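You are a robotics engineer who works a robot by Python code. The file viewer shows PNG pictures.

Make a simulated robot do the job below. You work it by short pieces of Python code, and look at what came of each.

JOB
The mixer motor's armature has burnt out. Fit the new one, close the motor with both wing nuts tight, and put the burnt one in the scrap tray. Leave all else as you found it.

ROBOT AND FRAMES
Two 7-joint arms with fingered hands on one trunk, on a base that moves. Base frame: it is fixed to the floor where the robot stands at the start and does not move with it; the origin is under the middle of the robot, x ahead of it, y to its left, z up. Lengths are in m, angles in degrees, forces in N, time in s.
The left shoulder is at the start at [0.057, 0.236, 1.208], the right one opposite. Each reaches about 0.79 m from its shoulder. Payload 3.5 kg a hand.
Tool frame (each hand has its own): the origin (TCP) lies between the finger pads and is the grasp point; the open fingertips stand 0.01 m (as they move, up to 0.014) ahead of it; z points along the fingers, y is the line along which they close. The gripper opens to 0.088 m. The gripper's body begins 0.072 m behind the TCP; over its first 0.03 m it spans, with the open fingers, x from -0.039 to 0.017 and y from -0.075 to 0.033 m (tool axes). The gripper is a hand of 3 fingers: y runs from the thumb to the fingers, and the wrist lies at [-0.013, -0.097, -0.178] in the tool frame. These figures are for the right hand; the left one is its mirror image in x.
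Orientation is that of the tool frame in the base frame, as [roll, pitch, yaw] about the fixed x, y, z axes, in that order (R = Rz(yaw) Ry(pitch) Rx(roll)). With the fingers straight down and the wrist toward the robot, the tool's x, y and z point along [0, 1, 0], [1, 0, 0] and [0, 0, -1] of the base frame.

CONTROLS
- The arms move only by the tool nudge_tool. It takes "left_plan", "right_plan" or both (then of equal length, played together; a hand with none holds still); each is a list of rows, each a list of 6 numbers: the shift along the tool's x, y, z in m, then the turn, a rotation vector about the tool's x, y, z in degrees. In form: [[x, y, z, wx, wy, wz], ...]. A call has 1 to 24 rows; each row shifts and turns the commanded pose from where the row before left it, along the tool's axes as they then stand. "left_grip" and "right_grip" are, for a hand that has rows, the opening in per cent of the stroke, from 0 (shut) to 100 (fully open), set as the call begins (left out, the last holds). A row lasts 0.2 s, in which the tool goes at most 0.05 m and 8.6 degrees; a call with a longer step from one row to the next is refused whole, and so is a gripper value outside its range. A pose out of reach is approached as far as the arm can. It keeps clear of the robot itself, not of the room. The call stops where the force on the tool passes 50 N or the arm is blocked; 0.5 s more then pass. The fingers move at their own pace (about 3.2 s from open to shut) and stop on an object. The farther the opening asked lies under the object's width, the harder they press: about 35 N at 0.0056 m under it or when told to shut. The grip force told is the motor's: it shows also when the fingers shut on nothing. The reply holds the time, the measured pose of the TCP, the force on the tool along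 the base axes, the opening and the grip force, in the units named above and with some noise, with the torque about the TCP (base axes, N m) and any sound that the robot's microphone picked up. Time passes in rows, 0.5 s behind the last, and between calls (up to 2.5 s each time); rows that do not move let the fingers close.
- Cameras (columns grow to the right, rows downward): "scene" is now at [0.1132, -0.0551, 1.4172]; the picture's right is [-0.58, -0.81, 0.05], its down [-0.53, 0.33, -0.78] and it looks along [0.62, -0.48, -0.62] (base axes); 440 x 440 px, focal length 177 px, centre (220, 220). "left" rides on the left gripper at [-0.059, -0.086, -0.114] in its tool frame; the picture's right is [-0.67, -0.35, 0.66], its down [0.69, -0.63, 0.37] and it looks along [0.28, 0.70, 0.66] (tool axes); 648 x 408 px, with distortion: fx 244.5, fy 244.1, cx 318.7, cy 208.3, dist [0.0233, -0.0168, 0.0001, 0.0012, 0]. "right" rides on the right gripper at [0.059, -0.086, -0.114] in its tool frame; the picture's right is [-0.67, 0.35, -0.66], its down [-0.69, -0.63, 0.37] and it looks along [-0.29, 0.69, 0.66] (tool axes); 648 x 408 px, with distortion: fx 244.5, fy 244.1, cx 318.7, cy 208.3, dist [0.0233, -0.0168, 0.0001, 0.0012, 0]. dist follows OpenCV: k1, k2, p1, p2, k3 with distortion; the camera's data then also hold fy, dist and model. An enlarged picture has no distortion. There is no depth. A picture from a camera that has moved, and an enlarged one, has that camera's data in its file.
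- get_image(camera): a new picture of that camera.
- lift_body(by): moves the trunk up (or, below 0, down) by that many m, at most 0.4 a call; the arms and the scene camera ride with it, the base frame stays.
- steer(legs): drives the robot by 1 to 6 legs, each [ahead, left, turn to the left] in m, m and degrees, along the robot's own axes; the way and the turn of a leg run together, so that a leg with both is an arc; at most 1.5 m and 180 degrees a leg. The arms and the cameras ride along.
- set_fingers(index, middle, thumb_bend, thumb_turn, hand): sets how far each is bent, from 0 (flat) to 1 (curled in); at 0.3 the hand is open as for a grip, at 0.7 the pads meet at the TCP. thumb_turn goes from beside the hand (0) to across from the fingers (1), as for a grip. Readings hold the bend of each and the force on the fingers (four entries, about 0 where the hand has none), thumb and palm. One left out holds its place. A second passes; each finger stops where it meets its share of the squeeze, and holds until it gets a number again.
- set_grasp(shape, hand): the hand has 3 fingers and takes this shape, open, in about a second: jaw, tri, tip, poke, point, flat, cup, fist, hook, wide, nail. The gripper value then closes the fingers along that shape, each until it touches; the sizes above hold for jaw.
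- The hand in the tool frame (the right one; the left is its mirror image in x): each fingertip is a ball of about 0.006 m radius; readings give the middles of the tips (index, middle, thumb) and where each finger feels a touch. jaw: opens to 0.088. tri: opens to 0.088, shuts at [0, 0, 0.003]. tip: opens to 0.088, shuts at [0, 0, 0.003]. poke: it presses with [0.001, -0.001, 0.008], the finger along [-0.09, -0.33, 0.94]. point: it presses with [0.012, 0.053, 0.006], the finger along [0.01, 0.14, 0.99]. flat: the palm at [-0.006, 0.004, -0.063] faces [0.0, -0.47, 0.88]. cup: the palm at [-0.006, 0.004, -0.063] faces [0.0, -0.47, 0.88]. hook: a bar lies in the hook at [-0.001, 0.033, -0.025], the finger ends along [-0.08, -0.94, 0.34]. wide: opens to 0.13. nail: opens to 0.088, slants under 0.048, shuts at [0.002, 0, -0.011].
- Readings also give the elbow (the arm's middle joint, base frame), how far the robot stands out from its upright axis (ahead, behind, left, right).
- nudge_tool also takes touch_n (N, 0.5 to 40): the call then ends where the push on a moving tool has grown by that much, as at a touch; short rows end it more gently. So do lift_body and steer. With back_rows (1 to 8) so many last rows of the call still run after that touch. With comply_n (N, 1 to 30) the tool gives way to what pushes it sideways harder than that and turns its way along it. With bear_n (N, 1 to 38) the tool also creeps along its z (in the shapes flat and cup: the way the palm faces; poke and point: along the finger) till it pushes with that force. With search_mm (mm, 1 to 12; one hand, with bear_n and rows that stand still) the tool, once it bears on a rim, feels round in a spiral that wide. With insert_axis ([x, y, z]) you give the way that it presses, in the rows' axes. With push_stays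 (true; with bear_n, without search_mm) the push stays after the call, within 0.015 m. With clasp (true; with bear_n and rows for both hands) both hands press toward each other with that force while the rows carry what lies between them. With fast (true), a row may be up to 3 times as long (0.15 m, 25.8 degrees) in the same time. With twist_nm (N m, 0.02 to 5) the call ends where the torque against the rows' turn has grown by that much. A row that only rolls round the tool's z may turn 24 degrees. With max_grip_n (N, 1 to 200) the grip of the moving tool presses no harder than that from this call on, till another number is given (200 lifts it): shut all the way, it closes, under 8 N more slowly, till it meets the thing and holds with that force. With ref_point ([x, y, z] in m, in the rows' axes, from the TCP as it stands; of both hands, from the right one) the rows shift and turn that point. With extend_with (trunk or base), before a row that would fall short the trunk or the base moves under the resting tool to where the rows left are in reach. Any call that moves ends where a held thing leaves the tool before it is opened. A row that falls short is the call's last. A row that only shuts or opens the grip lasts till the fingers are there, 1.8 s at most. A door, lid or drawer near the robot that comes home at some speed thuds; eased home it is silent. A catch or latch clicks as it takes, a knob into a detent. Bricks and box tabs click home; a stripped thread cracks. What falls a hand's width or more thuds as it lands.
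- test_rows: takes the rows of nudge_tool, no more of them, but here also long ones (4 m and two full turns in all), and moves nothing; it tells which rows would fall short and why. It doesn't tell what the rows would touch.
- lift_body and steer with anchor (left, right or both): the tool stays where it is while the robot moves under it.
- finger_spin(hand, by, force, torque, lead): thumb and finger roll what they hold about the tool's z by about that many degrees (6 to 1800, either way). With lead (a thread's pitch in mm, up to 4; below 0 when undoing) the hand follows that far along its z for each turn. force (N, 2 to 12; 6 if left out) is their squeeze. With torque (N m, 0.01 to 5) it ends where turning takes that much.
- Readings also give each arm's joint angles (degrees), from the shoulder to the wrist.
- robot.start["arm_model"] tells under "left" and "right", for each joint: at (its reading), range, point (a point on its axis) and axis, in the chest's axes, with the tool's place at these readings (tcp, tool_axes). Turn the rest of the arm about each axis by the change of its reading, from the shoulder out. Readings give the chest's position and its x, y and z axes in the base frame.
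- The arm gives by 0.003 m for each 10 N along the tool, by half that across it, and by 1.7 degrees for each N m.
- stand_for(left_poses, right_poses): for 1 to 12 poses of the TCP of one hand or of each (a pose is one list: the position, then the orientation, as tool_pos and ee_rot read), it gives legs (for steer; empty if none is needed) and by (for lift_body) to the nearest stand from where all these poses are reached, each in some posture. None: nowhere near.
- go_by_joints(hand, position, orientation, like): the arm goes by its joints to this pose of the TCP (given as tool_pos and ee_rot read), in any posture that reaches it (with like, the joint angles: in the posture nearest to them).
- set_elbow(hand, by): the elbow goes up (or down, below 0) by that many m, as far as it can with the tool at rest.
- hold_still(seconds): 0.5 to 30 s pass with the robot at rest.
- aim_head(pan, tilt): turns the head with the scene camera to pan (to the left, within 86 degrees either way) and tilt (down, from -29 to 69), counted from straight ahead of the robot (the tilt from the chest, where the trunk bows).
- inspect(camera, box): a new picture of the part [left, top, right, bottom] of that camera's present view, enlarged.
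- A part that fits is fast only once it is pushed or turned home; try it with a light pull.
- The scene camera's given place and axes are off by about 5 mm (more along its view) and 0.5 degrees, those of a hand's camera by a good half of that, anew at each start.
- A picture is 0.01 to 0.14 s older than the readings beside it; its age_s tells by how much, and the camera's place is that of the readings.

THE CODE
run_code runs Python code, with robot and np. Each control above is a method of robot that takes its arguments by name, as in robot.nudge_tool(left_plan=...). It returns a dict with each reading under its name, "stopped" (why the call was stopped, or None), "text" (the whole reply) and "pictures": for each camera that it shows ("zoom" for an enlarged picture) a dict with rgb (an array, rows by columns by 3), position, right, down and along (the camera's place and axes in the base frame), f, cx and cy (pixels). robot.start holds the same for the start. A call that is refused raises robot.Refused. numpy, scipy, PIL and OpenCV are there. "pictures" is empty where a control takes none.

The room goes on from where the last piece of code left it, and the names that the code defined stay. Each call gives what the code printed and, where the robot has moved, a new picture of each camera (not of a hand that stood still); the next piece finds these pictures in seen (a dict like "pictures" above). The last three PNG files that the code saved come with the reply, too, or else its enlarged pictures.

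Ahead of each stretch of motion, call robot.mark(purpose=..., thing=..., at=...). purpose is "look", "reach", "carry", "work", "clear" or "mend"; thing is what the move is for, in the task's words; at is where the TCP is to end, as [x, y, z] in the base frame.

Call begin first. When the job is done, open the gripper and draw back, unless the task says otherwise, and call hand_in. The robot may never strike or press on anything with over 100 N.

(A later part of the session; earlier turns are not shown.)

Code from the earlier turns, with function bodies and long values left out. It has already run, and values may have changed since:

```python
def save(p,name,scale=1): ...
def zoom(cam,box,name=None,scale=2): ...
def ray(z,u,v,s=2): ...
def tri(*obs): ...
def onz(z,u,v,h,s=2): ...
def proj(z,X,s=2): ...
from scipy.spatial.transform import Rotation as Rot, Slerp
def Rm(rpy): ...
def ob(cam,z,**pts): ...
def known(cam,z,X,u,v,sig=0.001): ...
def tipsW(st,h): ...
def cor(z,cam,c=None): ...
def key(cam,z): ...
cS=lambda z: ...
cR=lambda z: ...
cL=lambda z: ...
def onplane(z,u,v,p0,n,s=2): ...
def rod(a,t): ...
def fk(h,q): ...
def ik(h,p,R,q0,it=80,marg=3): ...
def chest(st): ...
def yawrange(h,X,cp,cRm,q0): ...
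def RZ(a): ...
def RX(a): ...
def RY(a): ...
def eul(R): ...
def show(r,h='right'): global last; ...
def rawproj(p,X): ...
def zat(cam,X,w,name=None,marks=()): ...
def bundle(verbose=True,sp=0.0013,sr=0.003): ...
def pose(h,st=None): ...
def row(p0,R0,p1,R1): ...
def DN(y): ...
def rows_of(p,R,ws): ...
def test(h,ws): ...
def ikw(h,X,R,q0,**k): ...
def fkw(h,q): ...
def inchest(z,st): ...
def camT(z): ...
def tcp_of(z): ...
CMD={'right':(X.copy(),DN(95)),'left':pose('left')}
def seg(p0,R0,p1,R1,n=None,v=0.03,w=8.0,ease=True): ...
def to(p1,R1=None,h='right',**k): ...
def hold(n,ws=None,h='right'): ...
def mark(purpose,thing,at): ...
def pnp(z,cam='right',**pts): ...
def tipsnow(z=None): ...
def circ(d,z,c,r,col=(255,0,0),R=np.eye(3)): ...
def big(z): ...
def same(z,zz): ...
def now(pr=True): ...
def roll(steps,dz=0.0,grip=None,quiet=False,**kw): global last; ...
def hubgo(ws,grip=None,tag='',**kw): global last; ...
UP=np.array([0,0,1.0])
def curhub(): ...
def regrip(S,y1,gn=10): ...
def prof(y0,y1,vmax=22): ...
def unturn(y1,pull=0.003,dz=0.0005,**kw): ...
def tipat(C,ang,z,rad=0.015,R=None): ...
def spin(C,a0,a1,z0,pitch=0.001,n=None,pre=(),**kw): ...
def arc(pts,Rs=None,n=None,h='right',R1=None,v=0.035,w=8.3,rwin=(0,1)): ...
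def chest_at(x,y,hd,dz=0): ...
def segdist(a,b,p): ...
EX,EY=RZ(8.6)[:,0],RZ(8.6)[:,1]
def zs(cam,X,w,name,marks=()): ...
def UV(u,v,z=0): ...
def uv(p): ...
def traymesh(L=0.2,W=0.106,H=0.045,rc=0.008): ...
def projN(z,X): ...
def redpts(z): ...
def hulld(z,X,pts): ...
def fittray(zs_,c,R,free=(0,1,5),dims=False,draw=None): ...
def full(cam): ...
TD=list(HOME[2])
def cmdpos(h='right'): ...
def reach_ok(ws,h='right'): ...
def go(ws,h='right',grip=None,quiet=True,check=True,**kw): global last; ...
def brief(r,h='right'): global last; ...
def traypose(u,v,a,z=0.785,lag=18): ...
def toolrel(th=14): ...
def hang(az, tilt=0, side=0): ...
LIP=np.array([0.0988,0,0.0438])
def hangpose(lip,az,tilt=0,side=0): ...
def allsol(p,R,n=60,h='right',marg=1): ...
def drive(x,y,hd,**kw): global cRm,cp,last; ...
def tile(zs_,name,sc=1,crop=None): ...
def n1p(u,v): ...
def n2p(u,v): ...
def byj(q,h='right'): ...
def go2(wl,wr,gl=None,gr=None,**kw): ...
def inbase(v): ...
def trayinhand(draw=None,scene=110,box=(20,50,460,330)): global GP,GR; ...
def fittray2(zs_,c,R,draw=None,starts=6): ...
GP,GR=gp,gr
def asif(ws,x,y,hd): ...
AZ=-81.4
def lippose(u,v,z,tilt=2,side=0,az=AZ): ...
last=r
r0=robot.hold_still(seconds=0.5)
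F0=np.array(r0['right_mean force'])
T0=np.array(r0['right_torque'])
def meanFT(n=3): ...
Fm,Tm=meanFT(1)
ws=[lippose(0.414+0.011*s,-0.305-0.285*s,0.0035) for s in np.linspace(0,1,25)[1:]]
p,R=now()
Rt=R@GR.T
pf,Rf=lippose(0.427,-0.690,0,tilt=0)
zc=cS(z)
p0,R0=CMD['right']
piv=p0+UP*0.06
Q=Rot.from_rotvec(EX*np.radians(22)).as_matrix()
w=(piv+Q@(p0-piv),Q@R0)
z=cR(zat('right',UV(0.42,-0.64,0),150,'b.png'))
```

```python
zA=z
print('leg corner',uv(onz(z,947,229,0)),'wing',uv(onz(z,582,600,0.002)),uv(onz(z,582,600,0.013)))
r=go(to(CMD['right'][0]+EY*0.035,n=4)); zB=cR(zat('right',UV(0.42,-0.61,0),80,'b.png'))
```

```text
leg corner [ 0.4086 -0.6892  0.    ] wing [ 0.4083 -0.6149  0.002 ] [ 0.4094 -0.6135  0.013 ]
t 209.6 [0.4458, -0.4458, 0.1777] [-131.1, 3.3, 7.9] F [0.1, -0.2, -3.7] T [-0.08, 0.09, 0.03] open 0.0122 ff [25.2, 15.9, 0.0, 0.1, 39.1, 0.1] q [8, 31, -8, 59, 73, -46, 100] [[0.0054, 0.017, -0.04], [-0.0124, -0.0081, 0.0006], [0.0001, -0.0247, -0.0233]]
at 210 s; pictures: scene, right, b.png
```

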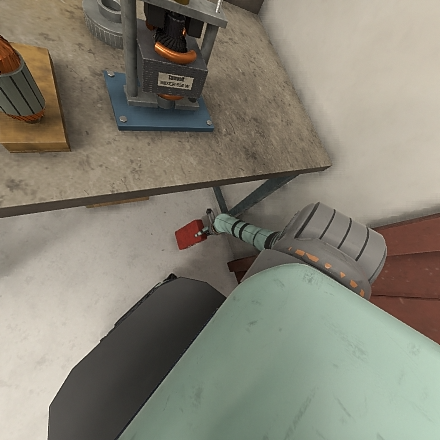

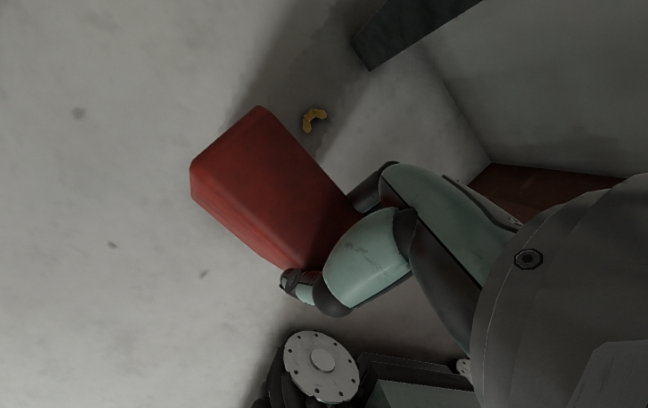

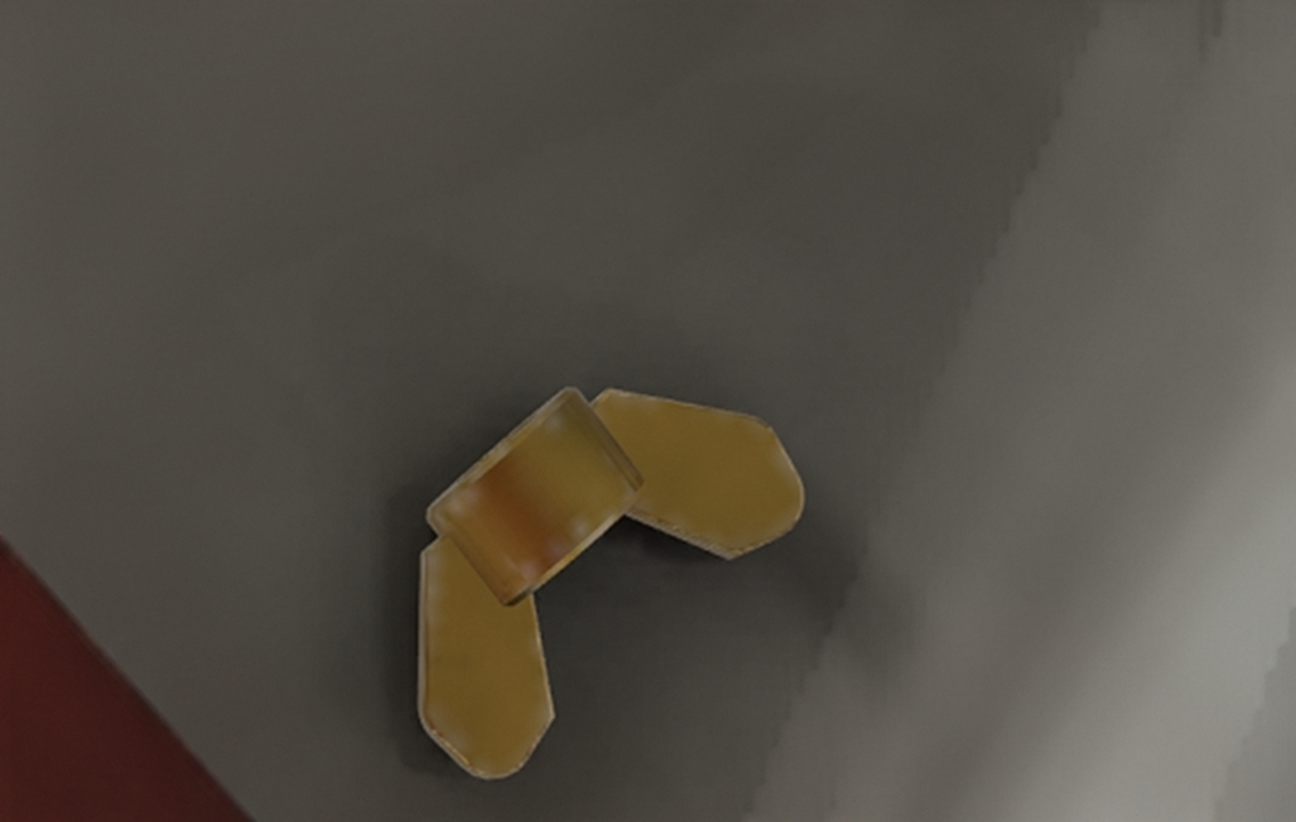

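```python
for n,px in dict(hub=(535,497),nearW=(440,745),farW=(790,460),hubN=(470,560),hubF=(608,435)).items(): print(n,uv(onz(zB,*px,0.007)))
print(uv(zB['position']))
cc,RR=trayinhand(scene=80,draw='a.png')
```

```text
hub [ 0.4224 -0.5979  0.007 ]
nearW [ 0.4147 -0.5806  0.007 ]
farW [ 0.4113 -0.6139  0.007 ]
hubN [ 0.4225 -0.5913  0.007 ]
hubF [ 0.4218 -0.6049  0.007 ]
[ 0.4405 -0.5398  0.3142]
   fit med px 0.38 [132, 123] cam offs mm [-1.1 -1.3  0.3]
   GP [-0.0695 -0.0248  0.0105] tray turn from nominal [ -0.1 -12.5   2.2]
at 210 s; pictures: a.png
```

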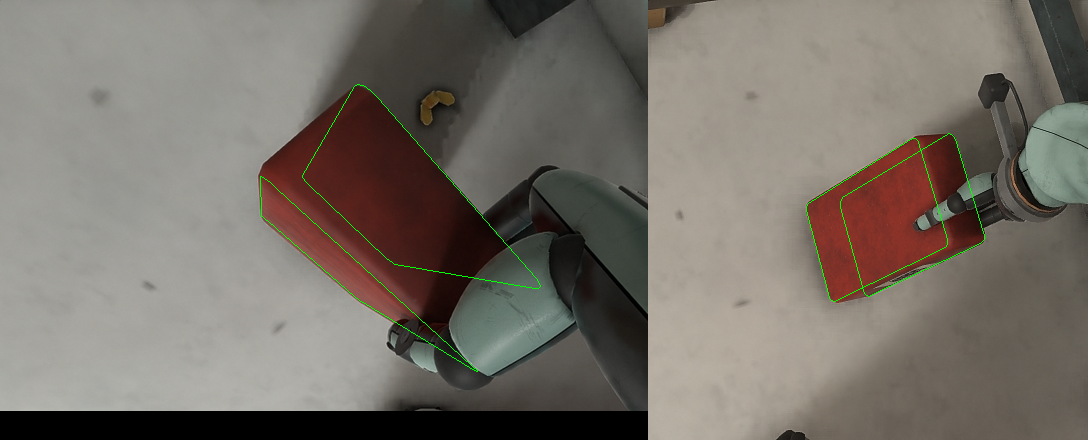

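```python
def lippose(u,v,z,tilt=2,side=0,az=AZ): return hangpose(UV(u-0.037,v,z),az,tilt,side)
def lipnow():
    p,R=now(False); Rt=R@GR.T; print('   lip at nut',uv(p+Rt@(LIP+[0,0.037,0]-GP)),'top rim v',uv(p+Rt@(LIP*[-1,1,1]-GP))[1].round(4))
r=go(to(*lippose(0.4224,-0.562,0.010),n=7))
r=go([lippose(0.4224,-0.562,0.010-0.001*i) for i in range(1,16)],touch_n=3); lipnow()
```

```text
t 211.4 [0.4353, -0.4762, 0.1784] [-151.2, 2.3, 8.6] F [-0.4, 0.1, -4.1] T [-0.03, 0.09, 0.0] open 0.0122 ff [25.6, 13.2, 0.0, 0.1, 37.4, 0.1] q [4, 28, -8, 70, 37, -56, 134] [[0.0052, 0.0174, -0.0397], [-0.0123, -0.0076, 0.0008], [0.0001, -0.0253, -0.0231]] 
t 214.0 [0.4353, -0.4771, 0.1705] [-151.5, 2.0, 8.7] F [-0.4, -0.4, -3.9] T [-0.02, 0.07, 0.0] open 0.0123 ff [25.6, 14.0, 0.0, 0.1, 38.0, 0.0] q [6, 27, -8, 68, 36, -54, 133] [[0.0043, 0.0168, -0.0397], [-0.0118, -0.008, 0.0015], [-0.001, -0.0255, -0.0228]] ["stopped in row 11 (right hand): the force on the tool changed by as much as was asked; the commanded pose now lies on the row's line, as far along as the tool got"]
   lip at nut [ 0.4221 -0.5639  0.0004] top rim v -0.5706
at 214 s; pictures: scene, right
```

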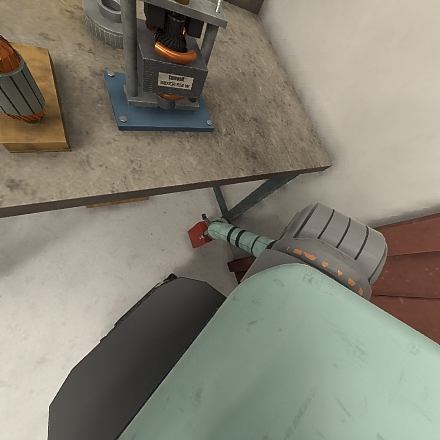

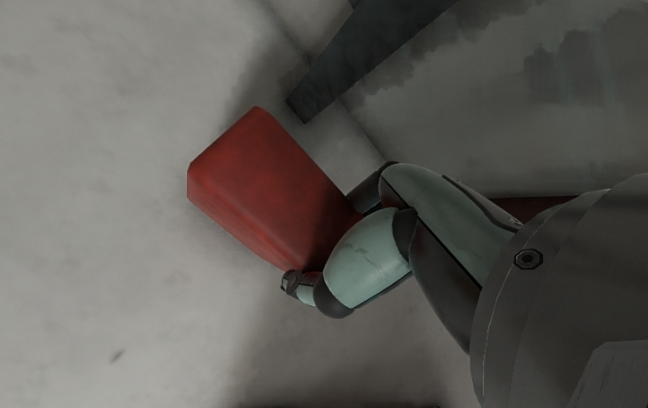

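```python
ws=[lippose(0.4224+0.011*np.clip((-v-0.59)/0.06,0,1),v,0.0012,tilt=2-1.2*np.clip((-v-0.59)/0.065,0,1)) for v in np.linspace(-0.566,-0.655,15)]
r=go(ws); lipnow()
assert r['stopped'] is None
ws=[lippose(0.4334,v,0.0002,tilt=0.8-0.6*(-v-0.655)/0.031) for v in np.linspace(-0.6565,-0.686,20)]
r=go(ws,touch_n=5); lipnow()
```

```text
t 217.7 [0.4596, -0.5601, 0.1694] [-152.7, 2.1, 8.7] F [0.9, -0.7, -4.1] T [-0.01, 0.06, -0.02] open 0.0121 ff [26.6, 14.5, 0.1, 0.1, 39.2, 0.1] q [7, 34, -7, 55, 47, -45, 118] [[0.0052, 0.0171, -0.0393], [-0.0121, -0.0078, 0.0017], [-0.001, -0.0249, -0.0228]] 
   lip at nut [ 0.4342 -0.6556  0.0003] top rim v -0.6583
t 219.2 [0.46, -0.5652, 0.1683] [-152.8, 2.1, 8.7] F [0.0, 0.3, -0.6] T [-0.04, 0.08, -0.01] open 0.0121 ff [25.7, 14.8, 0.0, 0.0, 39.3, 0.0] q [7, 34, -7, 54, 47, -44, 117] [[0.0051, 0.0171, -0.04], [-0.0117, -0.0085, 0.0023], [-0.0008, -0.0257, -0.0226]] ["stopped in row 5 (right hand): the force on the tool changed by as much as was asked; the commanded pose now lies on the row's line, as far along as the tool got"]
   lip at nut [ 0.434  -0.6577 -0.0011] top rim v -0.6599
at 219 s; pictures: scene, right
```

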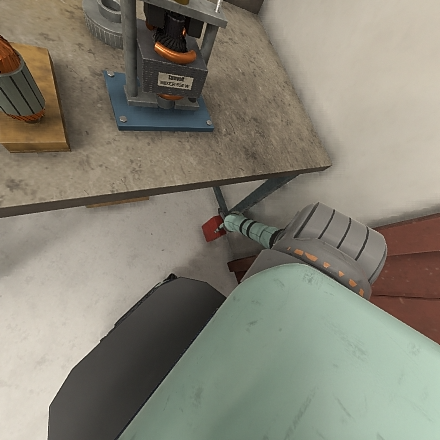

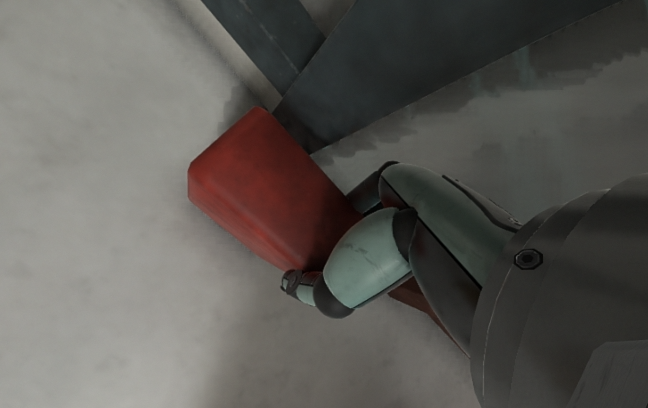

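```python
ws=[lippose(0.4334,v,0.0012,tilt=0.7-0.5*(-v-0.659)/0.027) for v in np.linspace(-0.660,-0.686,18)]
r=go(ws+[ws[-1]]*3,touch_n=6); lipnow()
cc,RR=trayinhand(scene=80,draw='a.png'); lipnow()
```

```text
t 224.1 [0.4648, -0.5899, 0.1697] [-152.8, 2.4, 9.1] F [0.14, 1.29, -2.18] T [0.17, 0.17, 0.02] open 0.0118 ff [28.8, 9.9, 0.0, 0.0, 38.4, 0.1] q [8, 36, -7, 49, 53, -41, 109] [[0.0045, 0.0165, -0.0406], [-0.0115, -0.0077, 0.0024], [0.0007, -0.0251, -0.0237]] 
   lip at nut [ 0.4342 -0.6839 -0.0005] top rim v -0.6866
   fit med px 0.32 [118, 87] cam offs mm [-1.5 -0.3 -0.3]
   GP [-0.0712 -0.025   0.0103] tray turn from nominal [ -1.8 -10.8   2.5]
   lip at nut [ 0.4367 -0.6769 -0.0026] top rim v -0.6869
at 224 s; pictures: scene, right, a.png
```

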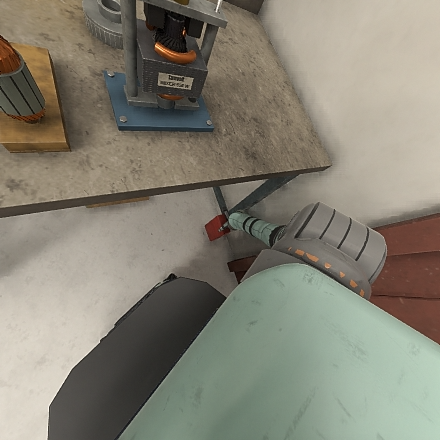

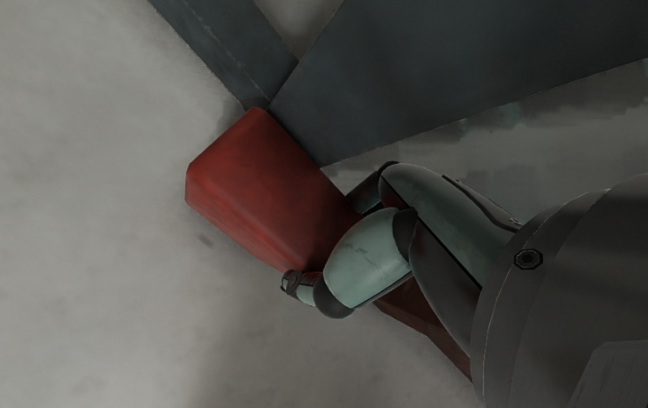

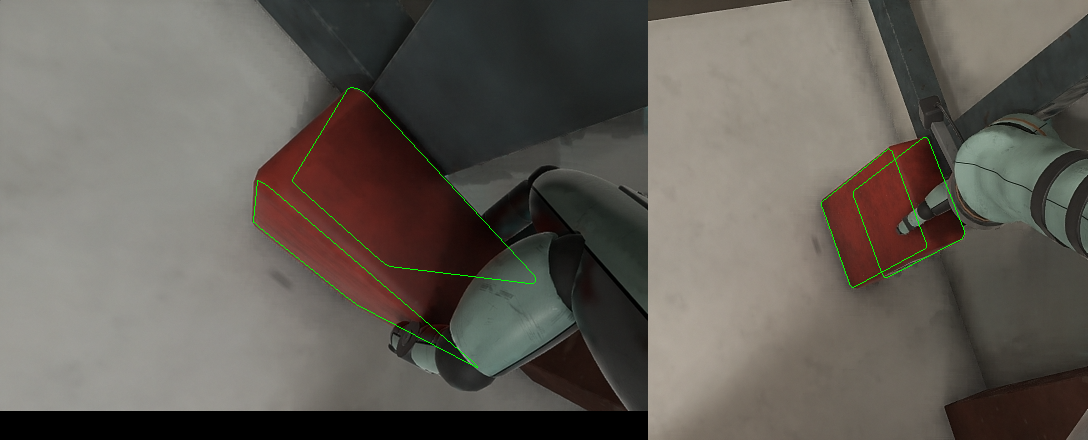

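```python
def about(piv,axis,ang,shift=(0,0,0),n=8,h='right'):
    p0,R0=CMD[h]; out=[]
    for s in np.arange(1,n+1)/n:
        Q=Rot.from_rotvec(np.array(axis)*np.radians(ang*s)).as_matrix(); out.append((piv+Q@(p0-piv)+np.array(shift)*s,Q@R0))
    return out
p0,R0=CMD['right']; top=p0+R0@GR.T@(LIP*[-1,1,1]-GP)
ws=about(top,EX,-3.8,shift=EY*0.001+UP*0.0004,n=10)
r=go(ws+[ws[-1]]*3,touch_n=6)
cc,RR=trayinhand(scene=80,draw='a.png'); lipnow()
```

```text
t 227.4 [0.465, -0.5922, 0.1682] [-156.6, 2.1, 9.1] F [0.12, 1.21, 0.27] T [0.18, 0.13, 0.02] open 0.0113 ff [27.3, 9.8, 0.1, 0.1, 36.1, 0.0] q [8, 35, -7, 51, 44, -43, 117] [[0.0049, 0.0173, -0.0402], [-0.0123, -0.0081, 0.003], [-0.0012, -0.0249, -0.0236]] 
   fit med px 0.44 [124, 84] cam offs mm [-1.5 -0.6 -0.1]
   GP [-0.0773 -0.0254  0.0069] tray turn from nominal [ -2.  -10.3   2. ]
   lip at nut [ 0.4377 -0.6914 -0.0091] top rim v -0.6897
at 227 s; pictures: scene, right, a.png
```

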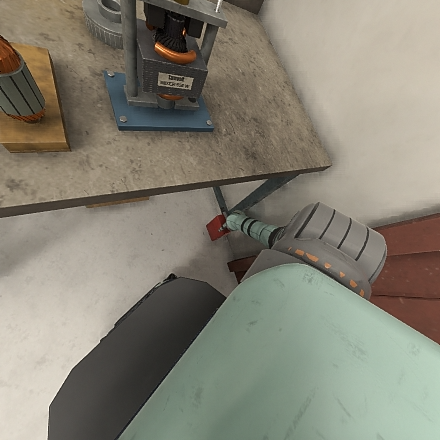

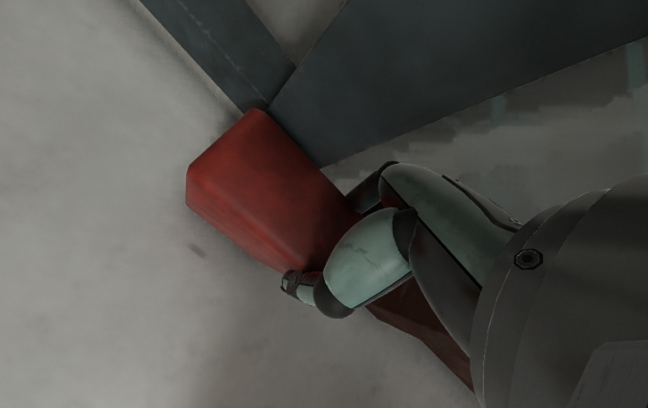

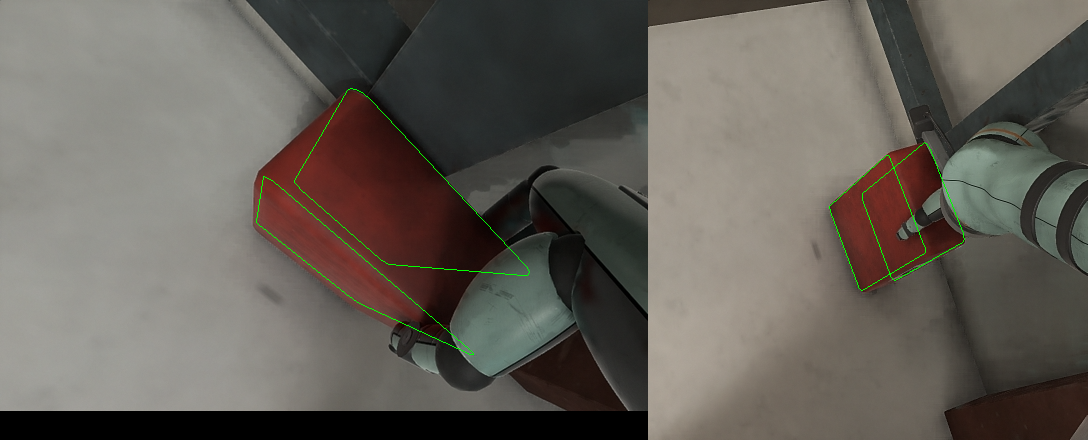

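```python
GP=np.array([-0.0705,-0.025,0.0105])
p0,R0=CMD['right']; lip=p0+R0@GR.T@(LIP-GP)
w1=about(lip,EX,-8,shift=UP*0.012+EY*0.003,n=5)
sv=CMD['right']; CMD['right']=w1[-1]
w2=about(lip+UP*0.012+EY*0.003,EX,-22,shift=UP*0.04+EY*0.012,n=8); CMD['right']=w2[-1]
w3=to(w2[-1][0]+EY*0.09+UP*0.08-EX*0.06,n=8); CMD['right']=sv
r=go(w1+w2+w3)
z=zat('scene',UV(0.42,-0.64,0.03),90); z2=zoom('right',[100,0,500,260]); tile([z,z2],'a.png')
```

```text
t 231.9 [0.379, -0.4176, 0.2603] [172.8, 2.0, 7.5] F [0.2, 0.0, -3.9] T [0.13, 0.07, 0.0] open 0.0116 ff [26.1, 8.6, 0.0, 0.0, 34.9, 0.0] q [2, -1, -3, 90, -4, -109, 164] [[0.0051, 0.0167, -0.0407], [-0.0121, -0.0083, 0.002], [0.0006, -0.0244, -0.0243]]
at 232 s; pictures: scene, right, a.png
```

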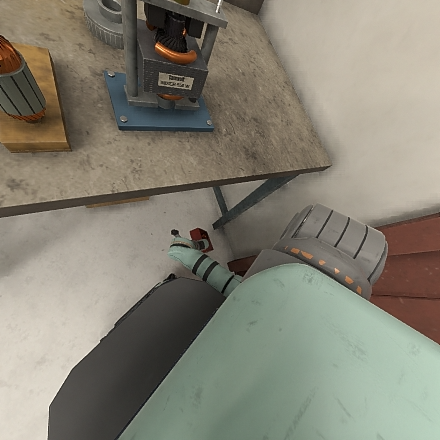

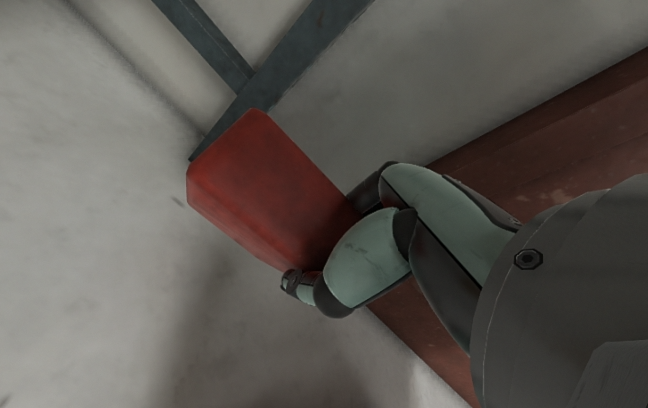

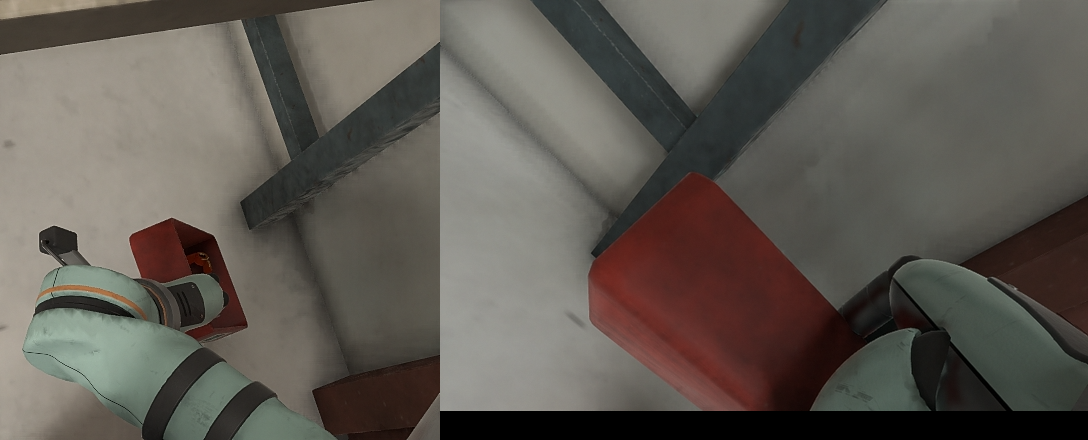

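```python
zi=zat('scene',UV(0.37,-0.58,0.135),30)
p1,R1=hangpose(UV(0.36,-0.50,0.30),-25,tilt=-42)
ws=to(p1,R1,w=6,v=0.02)
for p,R in ws[::3]:
    Rt=R@GR.T; print(uv(p).round(2),uv(p+Rt@(LIP-GP)).round(2),'up in tray',(Rt.T@UP).round(2))
r=go(ws); print(uv(np.array(r['right_elbow'])))
zj=zat('scene',UV(0.35,-0.47,0.30),40); tile([zi,zj],'a.png')
```

```text
[ 0.31 -0.47  0.27] [ 0.34 -0.58  0.14] up in tray [-0.85 -0.01  0.53]
[ 0.29 -0.46  0.3 ] [ 0.35 -0.57  0.18] up in tray [-0.83  0.    0.56]
[ 0.27 -0.46  0.34] [ 0.36 -0.55  0.22] up in tray [-0.8   0.01  0.6 ]
[ 0.25 -0.45  0.38] [ 0.36 -0.52  0.27] up in tray [-0.76  0.01  0.64]
[ 0.23 -0.44  0.4 ] [ 0.36 -0.5   0.3 ] up in tray [-0.74  0.    0.67]
right hand would fall short: row 4, 5, 6, 7, 8, 9, 10, 11, 12, 13 (row 4: the arm would meet the robot's body; short by 0.003 m and 1.0 degrees; no clear posture reaches the last pose from here; it does with the base 0.071 m ahead and 0.071 to the left; it does with the tool turned by [14.0, 27.0, 0.0] degrees about the base axes; with extend_with the robot looks for a place from which the rows are in reach)
Traceback (most recent call last):
  File "code86", line 7, in <module>
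    r=go(ws); print(uv(np.array(r['right_elbow'])))
  File "code59", line 13, in go
    if check and not reach_ok(ws,h): raise Exception('out of reach, not moved')
                                     ^^^^^^^^^^^^^^^^^^^^^^^^^^^^^^^^^^^^^^^^^^
Exception: out of reach, not moved
at 232 s; pictures: scene, 451_zoom.png
```

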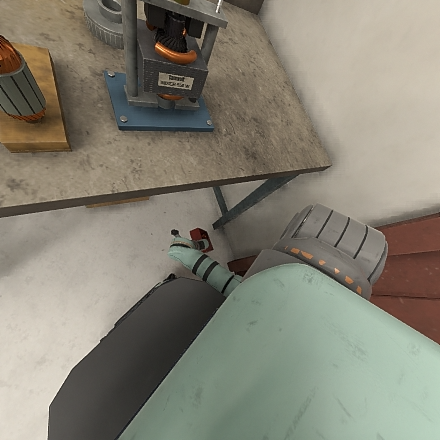

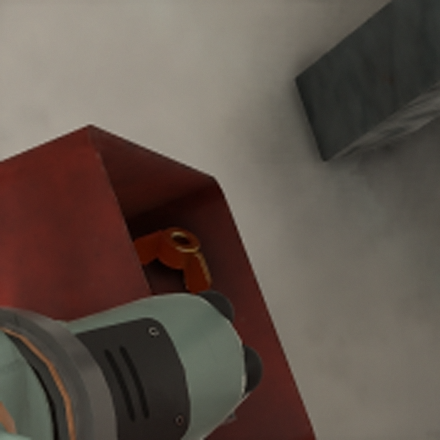

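```python
r=drive(-0.165,-0.085,33.6)
p0,R0=CMD['right']
p1,R1=hangpose([0.32,-0.42,0.28],-5,tilt=-42); print(p0,p1)
ws=arc([np.array([0.235,-0.37,0.29]),p1],R1=R1,w=6,v=0.02,rwin=(0.25,1)); print(len(ws))
r=go(ws); print(uv(np.array(r['right_elbow'])))
zj=zat('scene',np.array([0.3,-0.40,0.28]),40); save(zj,'a.png')
```

```text
t 234.1 [0.2095, -0.2193, 0.2605] [172.9, 1.9, 7.6] F [-0.5, 0.6, -3.2] T [0.08, 0.09, 0.0] open 0.0116 ff [26.0, 8.7, 0.1, 0.0, 35.0, 0.0] q [3, -1, -3, 90, -4, -109, 164] [[0.0043, 0.0169, -0.0398], [-0.0122, -0.0087, 0.0023], [-0.0003, -0.0251, -0.0251]] 
   base [-0.1677, -0.083, 33.6] [0.412, 0.252, 0.658, 0.35]
[ 0.2095 -0.2193  0.2605] [ 0.1803 -0.4329  0.3835]
22
t 238.9 [0.1782, -0.4321, 0.3825] [162.6, 0.8, 82.3] F [-0.1, 0.1, -4.2] T [-0.04, 0.16, 0.01] open 0.0116 ff [26.5, 8.0, 0.0, 0.1, 35.3, 0.1] q [-42, 41, -16, 100, -72, -58, 172] [[0.0048, 0.0169, -0.0405], [-0.0116, -0.0082, 0.0017], [-0.0004, -0.0253, -0.0239]] 
[-0.0739 -0.4724  0.806 ]
at 239 s; pictures: scene, right, left, a.png
```

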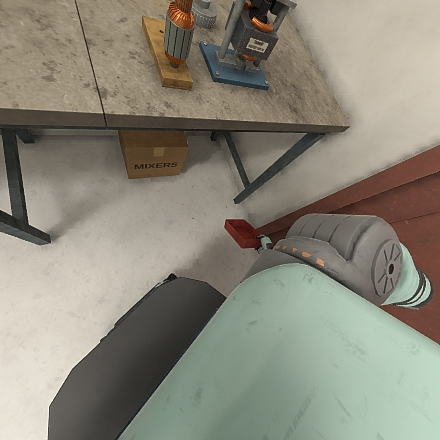

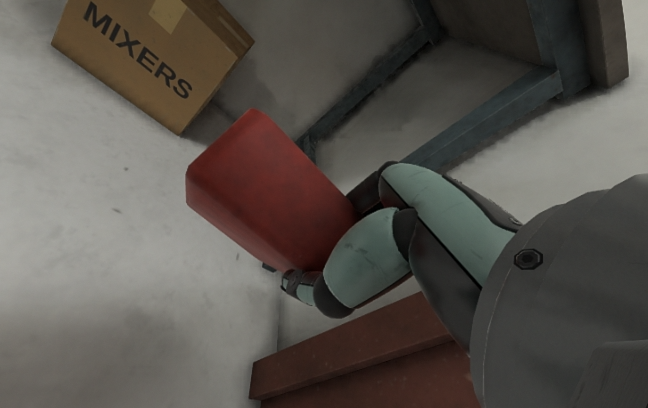

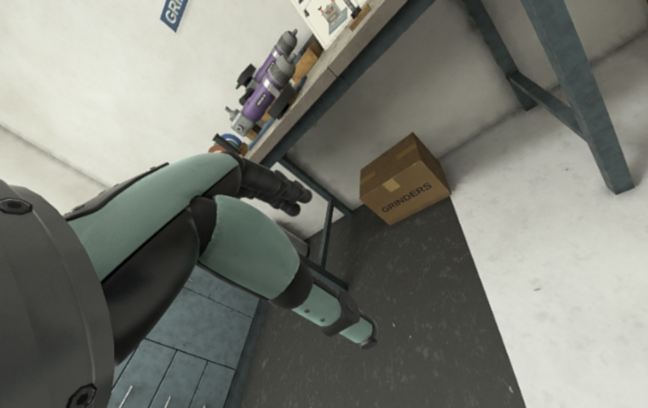

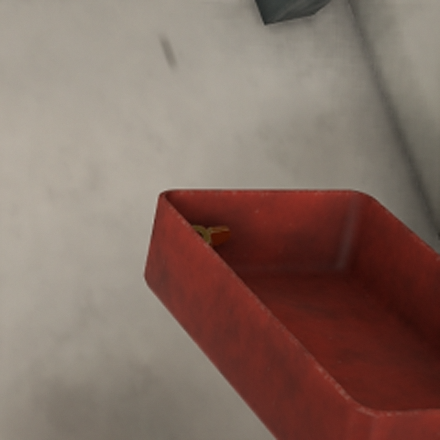

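```python
def sim(ws,h='right',every=3):
    q=np.array(last[h+'_joint angles'])
    for i,w in enumerate(ws):
        q,ok=ikw(h,*w,q,marg=0.5,it=40)
        if i%every==every-1 or i==len(ws)-1: print('   ',i,ok,q.round(),uv(fkw(h,q)[2][3]).round(2))
mark('mend','fallen wing nut',[0.43,-0.455,0.78])
p1,R1=hangpose([0.33,-0.36,0.53],-8,tilt=-44); print(p1)
ws=arc([CMD['right'][0]+[0.03,0.06,0.06],p1],R1=R1,v=0.025); sim(ws)
print(max(uv(x)[0] for p,R in ws for x in p-R@GR.T@GP+traymesh(*TD)@GR@R.T))
r=go(ws); print(uv(np.array(r['right_elbow'])))
```

```text
[ 0.1863 -0.3651  0.6287]
    2 True [-46.  37. -10. 110. -70. -51. 160.] [-0.1  -0.46  0.82]
    5 True [-53.  32.  -3. 125. -63. -47. 144.] [-0.13 -0.44  0.85]
    8 True [-66.  17.   8. 138. -65. -29. 131.] [-0.19 -0.38  0.9 ]
    11 False [-66. -15.  29. 144.  95. -14. -41.] [-0.24 -0.23  0.86]
    13 False [-66. -20.  36. 144. 112. -24. -49.] [-0.24 -0.21  0.85]
0.30185702321090563
right hand would fall short: row 10, 11, 12, 13, 14 (row 10: joint 1, 4, 7 at its end (1 is at the shoulder); short by 0.004 m and 0.0 degrees; the last pose is in reach with the trunk moved by 0.05 m; with extend_with the robot looks for a place from which the rows are in reach)
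Traceback (most recent call last):
  File "code88", line 11, in <module>
    r=go(ws); print(uv(np.array(r['right_elbow'])))
  File "code59", line 13, in go
    if check and not reach_ok(ws,h): raise Exception('out of reach, not moved')
                                     ^^^^^^^^^^^^^^^^^^^^^^^^^^^^^^^^^^^^^^^^^^
Exception: out of reach, not moved
at 239 s; pictures: scene
```

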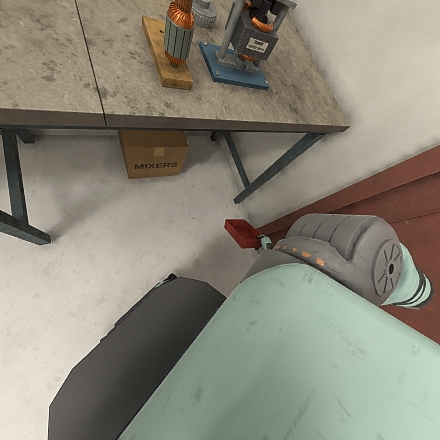

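```python
r=go(to(*ws[5],n=6))
r=robot.lift_body(by=0.21); brief(r); cp,cRm=chest(r); print(cp); CMD['right']=pose('right'); CMD['left']=pose('left')
p1,R1=hangpose([0.40,-0.35,0.82],-2,tilt=-44); print(p1)
ws=to(p1,R1,v=0.025); 
Rt=RZ(11.4); p2,R2=np.array([0.44,-0.42,0.86])+Rt@GP,Rt@GR
ws2=seg(p1,R1,p2,R2,w=5); sim(ws+ws2,every=2); print(reach_ok(ws))
```

```text
t 240.5 [0.2052, -0.3716, 0.4698] [162.0, 0.6, 80.7] F [0.0, -0.1, -4.5] T [-0.06, 0.15, 0.0] open 0.0116 ff [26.6, 8.1, 0.0, 0.0, 35.3, 0.0] q [-53, 44, -10, 126, -56, -60, 152] [[0.0048, 0.0172, -0.0399], [-0.0122, -0.0076, 0.0013], [-0.0002, -0.0247, -0.0231]] 
t 243.7 [0.2064, -0.3724, 0.6791] [161.5, 0.4, 81.0] F [0.4, 1.2, -4.3] T [-0.04, 0.21, 0.0] open 0.0115 ff [28.2, 8.8, 0.1, 0.0, 37.6, 0.0] q [-51, 9, 9, 121, -29, -27, 76] [[0.0057, 0.0161, -0.0397], [-0.0118, -0.0083, 0.002], [0.0004, -0.0248, -0.024]] 
[-0.1507 -0.0723  1.1313]
[ 0.2577 -0.37    0.9187]
    1 True [-52.  12.   9. 126. -23. -31.  75.] [-0.25 -0.4   0.97]
    3 True [-55.  17.  11. 133. -15. -37.  75.] [-0.25 -0.42  0.99]
    5 True [-57.  21.  15. 140.  -5. -43.  73.] [-0.24 -0.44  1.01]
    7 False [-66.  44.  16. 144. -11. -50. 104.] [-0.18 -0.52  1.09]
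    9 False [-66.  37.  29. 144.   8. -40.  81.] [-0.21 -0.5   1.08]
    11 False [-66.  45.  38. 144.  16. -35.  84.] [-0.17 -0.52  1.1 ]
    13 False [-66.  37.  41. 144.  29. -36.  66.] [-0.21 -0.5   1.09]
    15 False [-66.  35.  36. 144.   8. -33.  78.] [-0.21 -0.49  1.08]
    17 True [-62.  31.  33. 141.  -8. -28.  84.] [-0.22 -0.48  1.05]
    19 True [-53.  22.  35. 131. -19. -10.  77.] [-0.22 -0.45  0.99]
    21 True [-42.  15.  40. 121. -27.   8.  70.] [-0.2  -0.42  0.94]
    23 True [-33.  12.  46. 111. -32.  23.  62.] [-0.17 -0.4   0.9 ]
    25 True [-28.  11.  49. 103. -33.  33.  56.] [-0.15 -0.39  0.89]
right hand would fall short: row 8, 9, 10, 11, 12, 13 (row 8: joint 4 at its end (1 is at the shoulder); short by 0.024 m and 0.0 degrees; the last pose is in reach with the trunk moved by 0.1 m; with extend_with the robot looks for a place from which the rows are in reach)
False
at 244 s; pictures: scene, right, left
```

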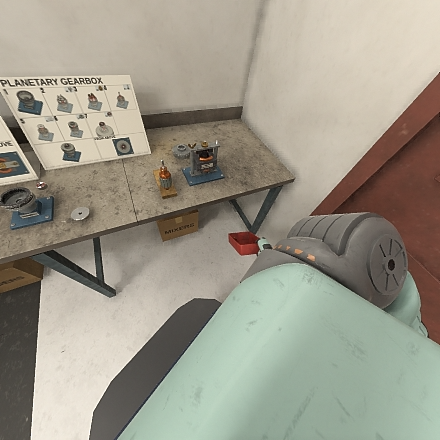

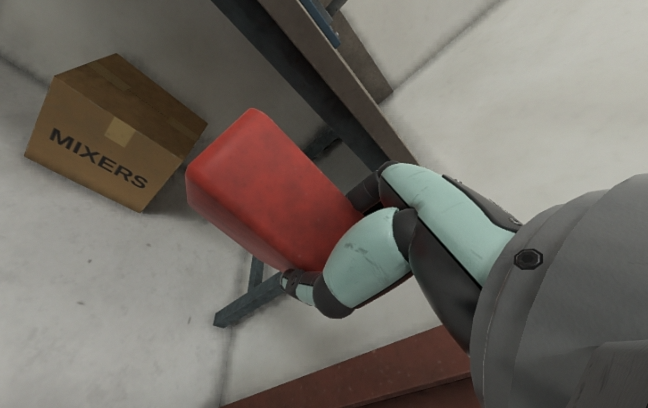

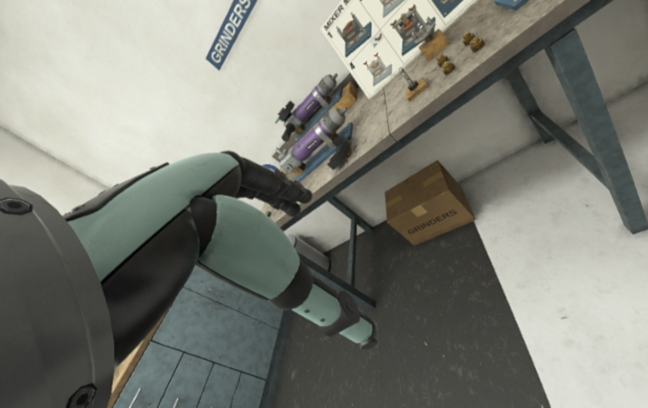

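```python
def trayclear(ws):
    m=1
    for p,R in ws:
        X=p-R@GR.T@GP+traymesh(*TD)@GR@R.T
        for x in X:
            u,v,zz=uv(x); m=min(m,max(0.38-u,zz-0.761))
    return m
p1,R1=hangpose([0.39,-0.39,0.84],4,tilt=-75)
ws=arc([p1,np.array([0.46,-0.435,0.80])+RZ(11.4)@GP],R1=RZ(11.4)@GR,v=0.022,w=5,rwin=(0,0.75)); print(len(ws),trayclear(ws)); sim(ws)
if trayclear(ws)>0.015:
    r=go(ws); cc,RR=trayinhand(); print(cc,eul(RR)); zj=zat('scene',cc,60); save(zj,'a.png')
```

```text
21 0.039000000000000035
    2 True [-53.   6.  13. 123. -35. -17.  76.] [-0.26 -0.37  0.97]
    5 True [-56.  -1.  22. 125. -42.   0.  74.] [-0.28 -0.34  0.97]
    8 True [-55.  -8.  33. 126. -44.  19.  68.] [-0.28 -0.31  0.97]
    11 True [-44.  -5.  45. 118. -41.  32.  61.] [-0.25 -0.32  0.93]
    14 True [-29.   1.  51. 102. -40.  47.  49.] [-0.18 -0.34  0.88]
    17 True [-23.   8.  52.  93. -39.  45.  49.] [-0.14 -0.37  0.87]
    20 True [-19.  12.  52.  87. -40.  46.  48.] [-0.11 -0.38  0.86]
t 248.9 [0.3946, -0.474, 0.8095] [114.6, -1.7, 99.4] F [-0.6, 0.8, -4.3] T [-0.15, 0.26, 0.02] open 0.0115 ff [27.7, 7.2, 0.1, 0.0, 36.8, 0.0] q [-24, 16, 44, 87, -23, 43, 38] [[0.0048, 0.0169, -0.0397], [-0.0116, -0.0077, 0.0025], [-0.001, -0.0246, -0.0243]] 
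   fit med px 0.3 [122, 148] cam offs mm [-1.2 -0.9 -1. ]
   GP [-0.0677 -0.0246  0.0119] tray turn from nominal [-3.3 -9.9  2. ]
[ 0.4569 -0.435   0.7955] [-1.388215621088069, 0.6731666969555034, 11.747763073217357]
at 249 s; pictures: scene, right, a.png
```

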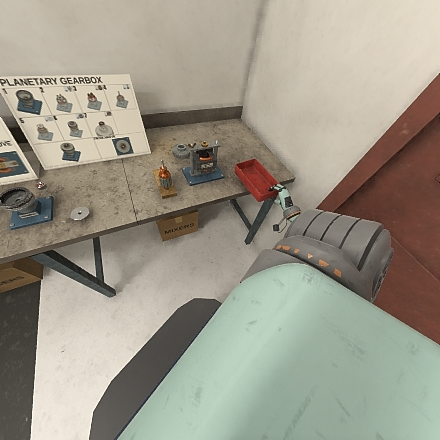

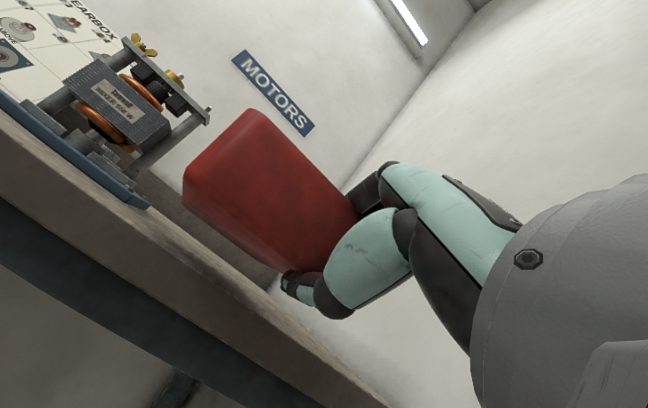

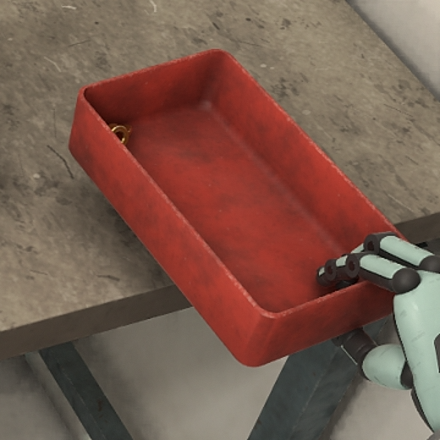

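```python
Rt=RZ(11.4); C=np.array([0.504,-0.425,0.772])
r=go(arc([C+Rt@GP+UP*0.02-EX*0.01,C+Rt@GP],R1=Rt@GR,v=0.012))
p0=CMD['right'][0]
r=go([(p0-UP*0.001*i,Rt@GR) for i in range(1,14)],touch_n=4.5); now()
cc,RR=trayinhand(); print(uv(cc),eul(RR)); zj=zat('scene',cc+RR@[0.08,0.035,0],24); save(zj,'a.png')
```

```text
t 250.8 [0.441, -0.4642, 0.7847] [114.0, -2.9, 99.0] F [1.0, -0.2, -3.9] T [-0.14, 0.19, 0.0] open 0.0111 ff [25.3, 10.1, 0.1, 0.0, 35.6, 0.0] q [-15, 20, 43, 76, -24, 45, 35] [[0.0084, 0.0175, -0.0397], [-0.0115, -0.0084, 0.0017], [-0.0008, -0.0251, -0.0244]] 
t 254.1 [0.4428, -0.4629, 0.7729] [114.1, -2.9, 99.1] F [0.1, -1.6, 0.5] T [-0.25, 0.12, 0.01] open 0.0118 ff [25.8, 10.2, 0.1, 0.0, 34.2, 0.0] q [-14, 20, 43, 74, -24, 47, 33] [[0.0051, 0.0171, -0.0399], [-0.0123, -0.0081, 0.0016], [0.0024, -0.0241, -0.0238]] ["stopped in row 13 (right hand): the force on the tool changed by as much as was asked; the commanded pose now lies on the row's line, as far along as the tool got"]
   cam-tcp [ 0.4433 -0.4613  0.7722] [114.1  -3.   99.1] minus cmd [ 0.5  1.6 -0.7]
   fit med px 0.28 [125, 139] cam offs mm [-1.3 -0.4 -1.2]
   GP [-0.0678 -0.0258  0.0114] tray turn from nominal [ -1.2 -10.4   1.8]
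[ 0.436  -0.4934  0.762 ] [1.8917534344771512, -0.31117604531093235, 11.020508900514615]
at 254 s; pictures: scene, right, a.png
```

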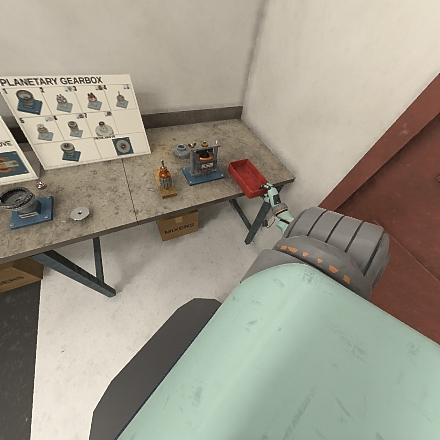

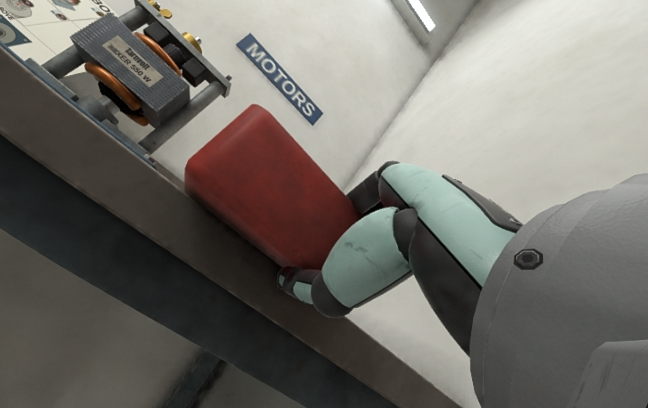

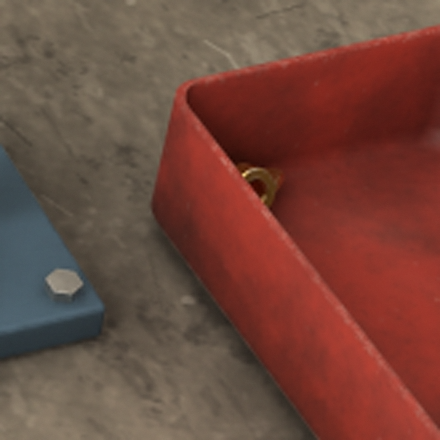

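```python
p0,R0=CMD['right']
mark('mend','fallen wing nut',[0.55,-0.39,0.86])
r=go(hold(14),grip=100); assert max(r['right_finger forces'])<1.5
r=go(arc([p0-R0[:,2]*0.06,p0-R0[:,2]*0.06-EX*0.11+UP*0.06],v=0.03))
r=robot.lift_body(by=0.065); brief(r); cp,cRm=chest(r); print(cp,r['trunk travel left (down, up)'],r['left_tool_pos']); CMD['right']=pose('right'); CMD['left']=pose('left')
q0=np.array(last['right_joint angles'])
WS=(0.12,-0.03,8.6)
cpn,cRn=cp,cRm; cp,cRm=chest_at(*WS); qw,ok=ikw('right',[0.56,-0.42,0.92],DN(140),[0,55,0,115,95,-85,10],it=200); cp,cRm=cpn,cRn; print(ok,qw.round())
for s in np.linspace(0,1,6):
    p,R,pts=fkw('right',q0+(qw-q0)*s); print(uv(p).round(2),uv(pts[3]).round(2),uv(pts[5]).round(2))
```

```text
t 259.1 [0.4427, -0.4628, 0.7726] [114.1, -2.9, 99.1] F [-0.05, 0.04, 0.12] T [-0.02, 0.04, 0.02] open 0.0822 ff [0.1, 0.0, 0.0, 0.0, 0.1, 0.0] q [-14, 20, 43, 74, -24, 47, 33]  
t 261.1 [0.2798, -0.4893, 0.8557] [114.1, -2.9, 99.1] F [-0.3, 0.0, 0.0] T [0.01, 0.0, -0.02] open 0.0822 ff [0.0, 0.1, 0.1, 0.0, 0.0, 0.1] q [-42, 7, 46, 103, -20, 48, 40]  
t 262.4 [0.279, -0.4902, 0.9218] [113.7, -3.3, 99.1] F [-0.6, -0.2, -0.1] T [0.01, 0.02, -0.05] open 0.0822 ff [0.0, 0.0, 0.0, 0.0, 0.0, 0.1] q [-48, 12, 38, 103, -6, 45, 30]  
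[-0.1698 -0.0859  1.1988] [-0.274, 0.18] [-0.1953, 0.5966, 1.0099]
True [ -6.  61.  17. 104. 112. -85. -15.]
[ 0.2  -0.53  0.92] [-0.24 -0.41  1.01] [-0.   -0.54  0.91]
[ 0.29 -0.53  0.9 ] [-0.18 -0.45  0.99] [ 0.09 -0.52  0.92]
[ 0.36 -0.48  0.88] [-0.12 -0.47  0.99] [ 0.17 -0.5   0.95]
[ 0.39 -0.41  0.87] [-0.05 -0.49  1.  ] [ 0.23 -0.46  0.99]
[ 0.38 -0.34  0.89] [ 0.01 -0.5   1.02] [ 0.29 -0.43  1.04]
[ 0.35 -0.3   0.92] [ 0.06 -0.51  1.06] [ 0.32 -0.4   1.1 ]
at 262 s; pictures: scene, right, left
```

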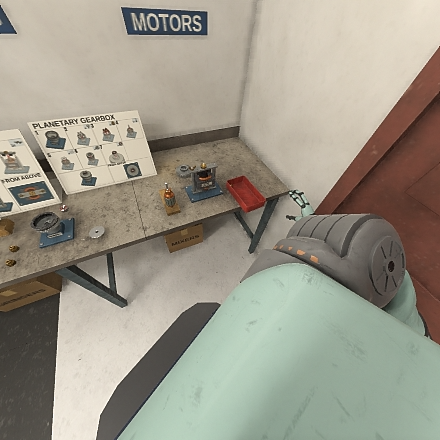

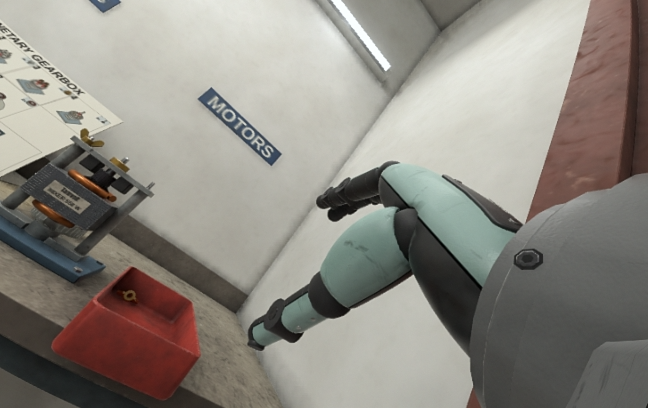

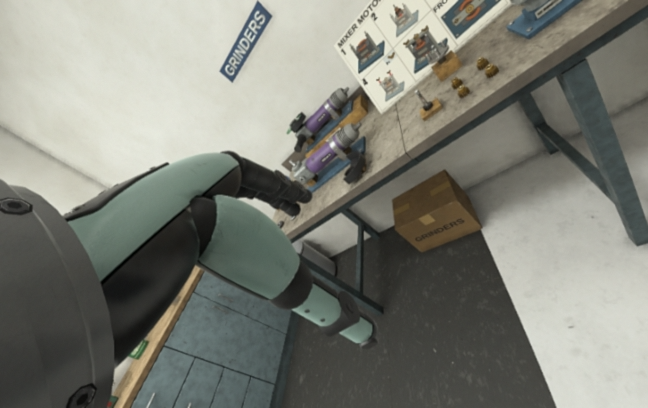

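```python
zn=cR(zat('right',np.array([0.575,-0.375,0.77]),60)); 
cp,cRm=chest_at(*WS); qw,ok=ikw('right',[0.55,-0.43,0.97],DN(125),[0,50,15,115,100,-95,10],it=200); cp,cRm=cpn,cRn; print(ok,qw.round())
r=byj(qw); assert r['stopped'] is None
r=drive(*WS)
r=robot.aim_head(pan=-28,tilt=45); last=r; print(r['left_tool_pos'])
zs1=cS(zat('scene',np.array([0.575,-0.375,0.77]),30)); zr1=cR(zat('right',np.array([0.575,-0.375,0.77]),70)); tile([zn,zs1,zr1],'a.png',crop=400)
```

```text
True [ -7.  57.  29. 113. 106. -95.   7.]
t 265.2 [0.3879, -0.2606, 0.9738] [179.8, 0.3, 150.4] F [0.2, -0.1, -0.4] T [0.01, 0.0, 0.0] open 0.0822 ff [0.0, 0.0, 0.0, 0.1, 0.1, 0.1] q [-10, 59, 29, 114, 107, -91, 6]  
t 267.8 [0.5452, -0.4287, 0.9723] [179.8, 0.3, 124.9] F [-1.1, 0.5, -0.2] T [0.02, -0.02, 0.01] open 0.0822 ff [0.0, 0.1, 0.0, 0.0, 0.1, 0.0] q [-10, 59, 29, 114, 107, -91, 6]  
   base [0.1227, -0.0344, 8.3] [0.427, 0.26, 0.655, 0.583]
[0.3857, 0.5946, 1.0099]
at 269 s; pictures: scene, right, left, a.png
```

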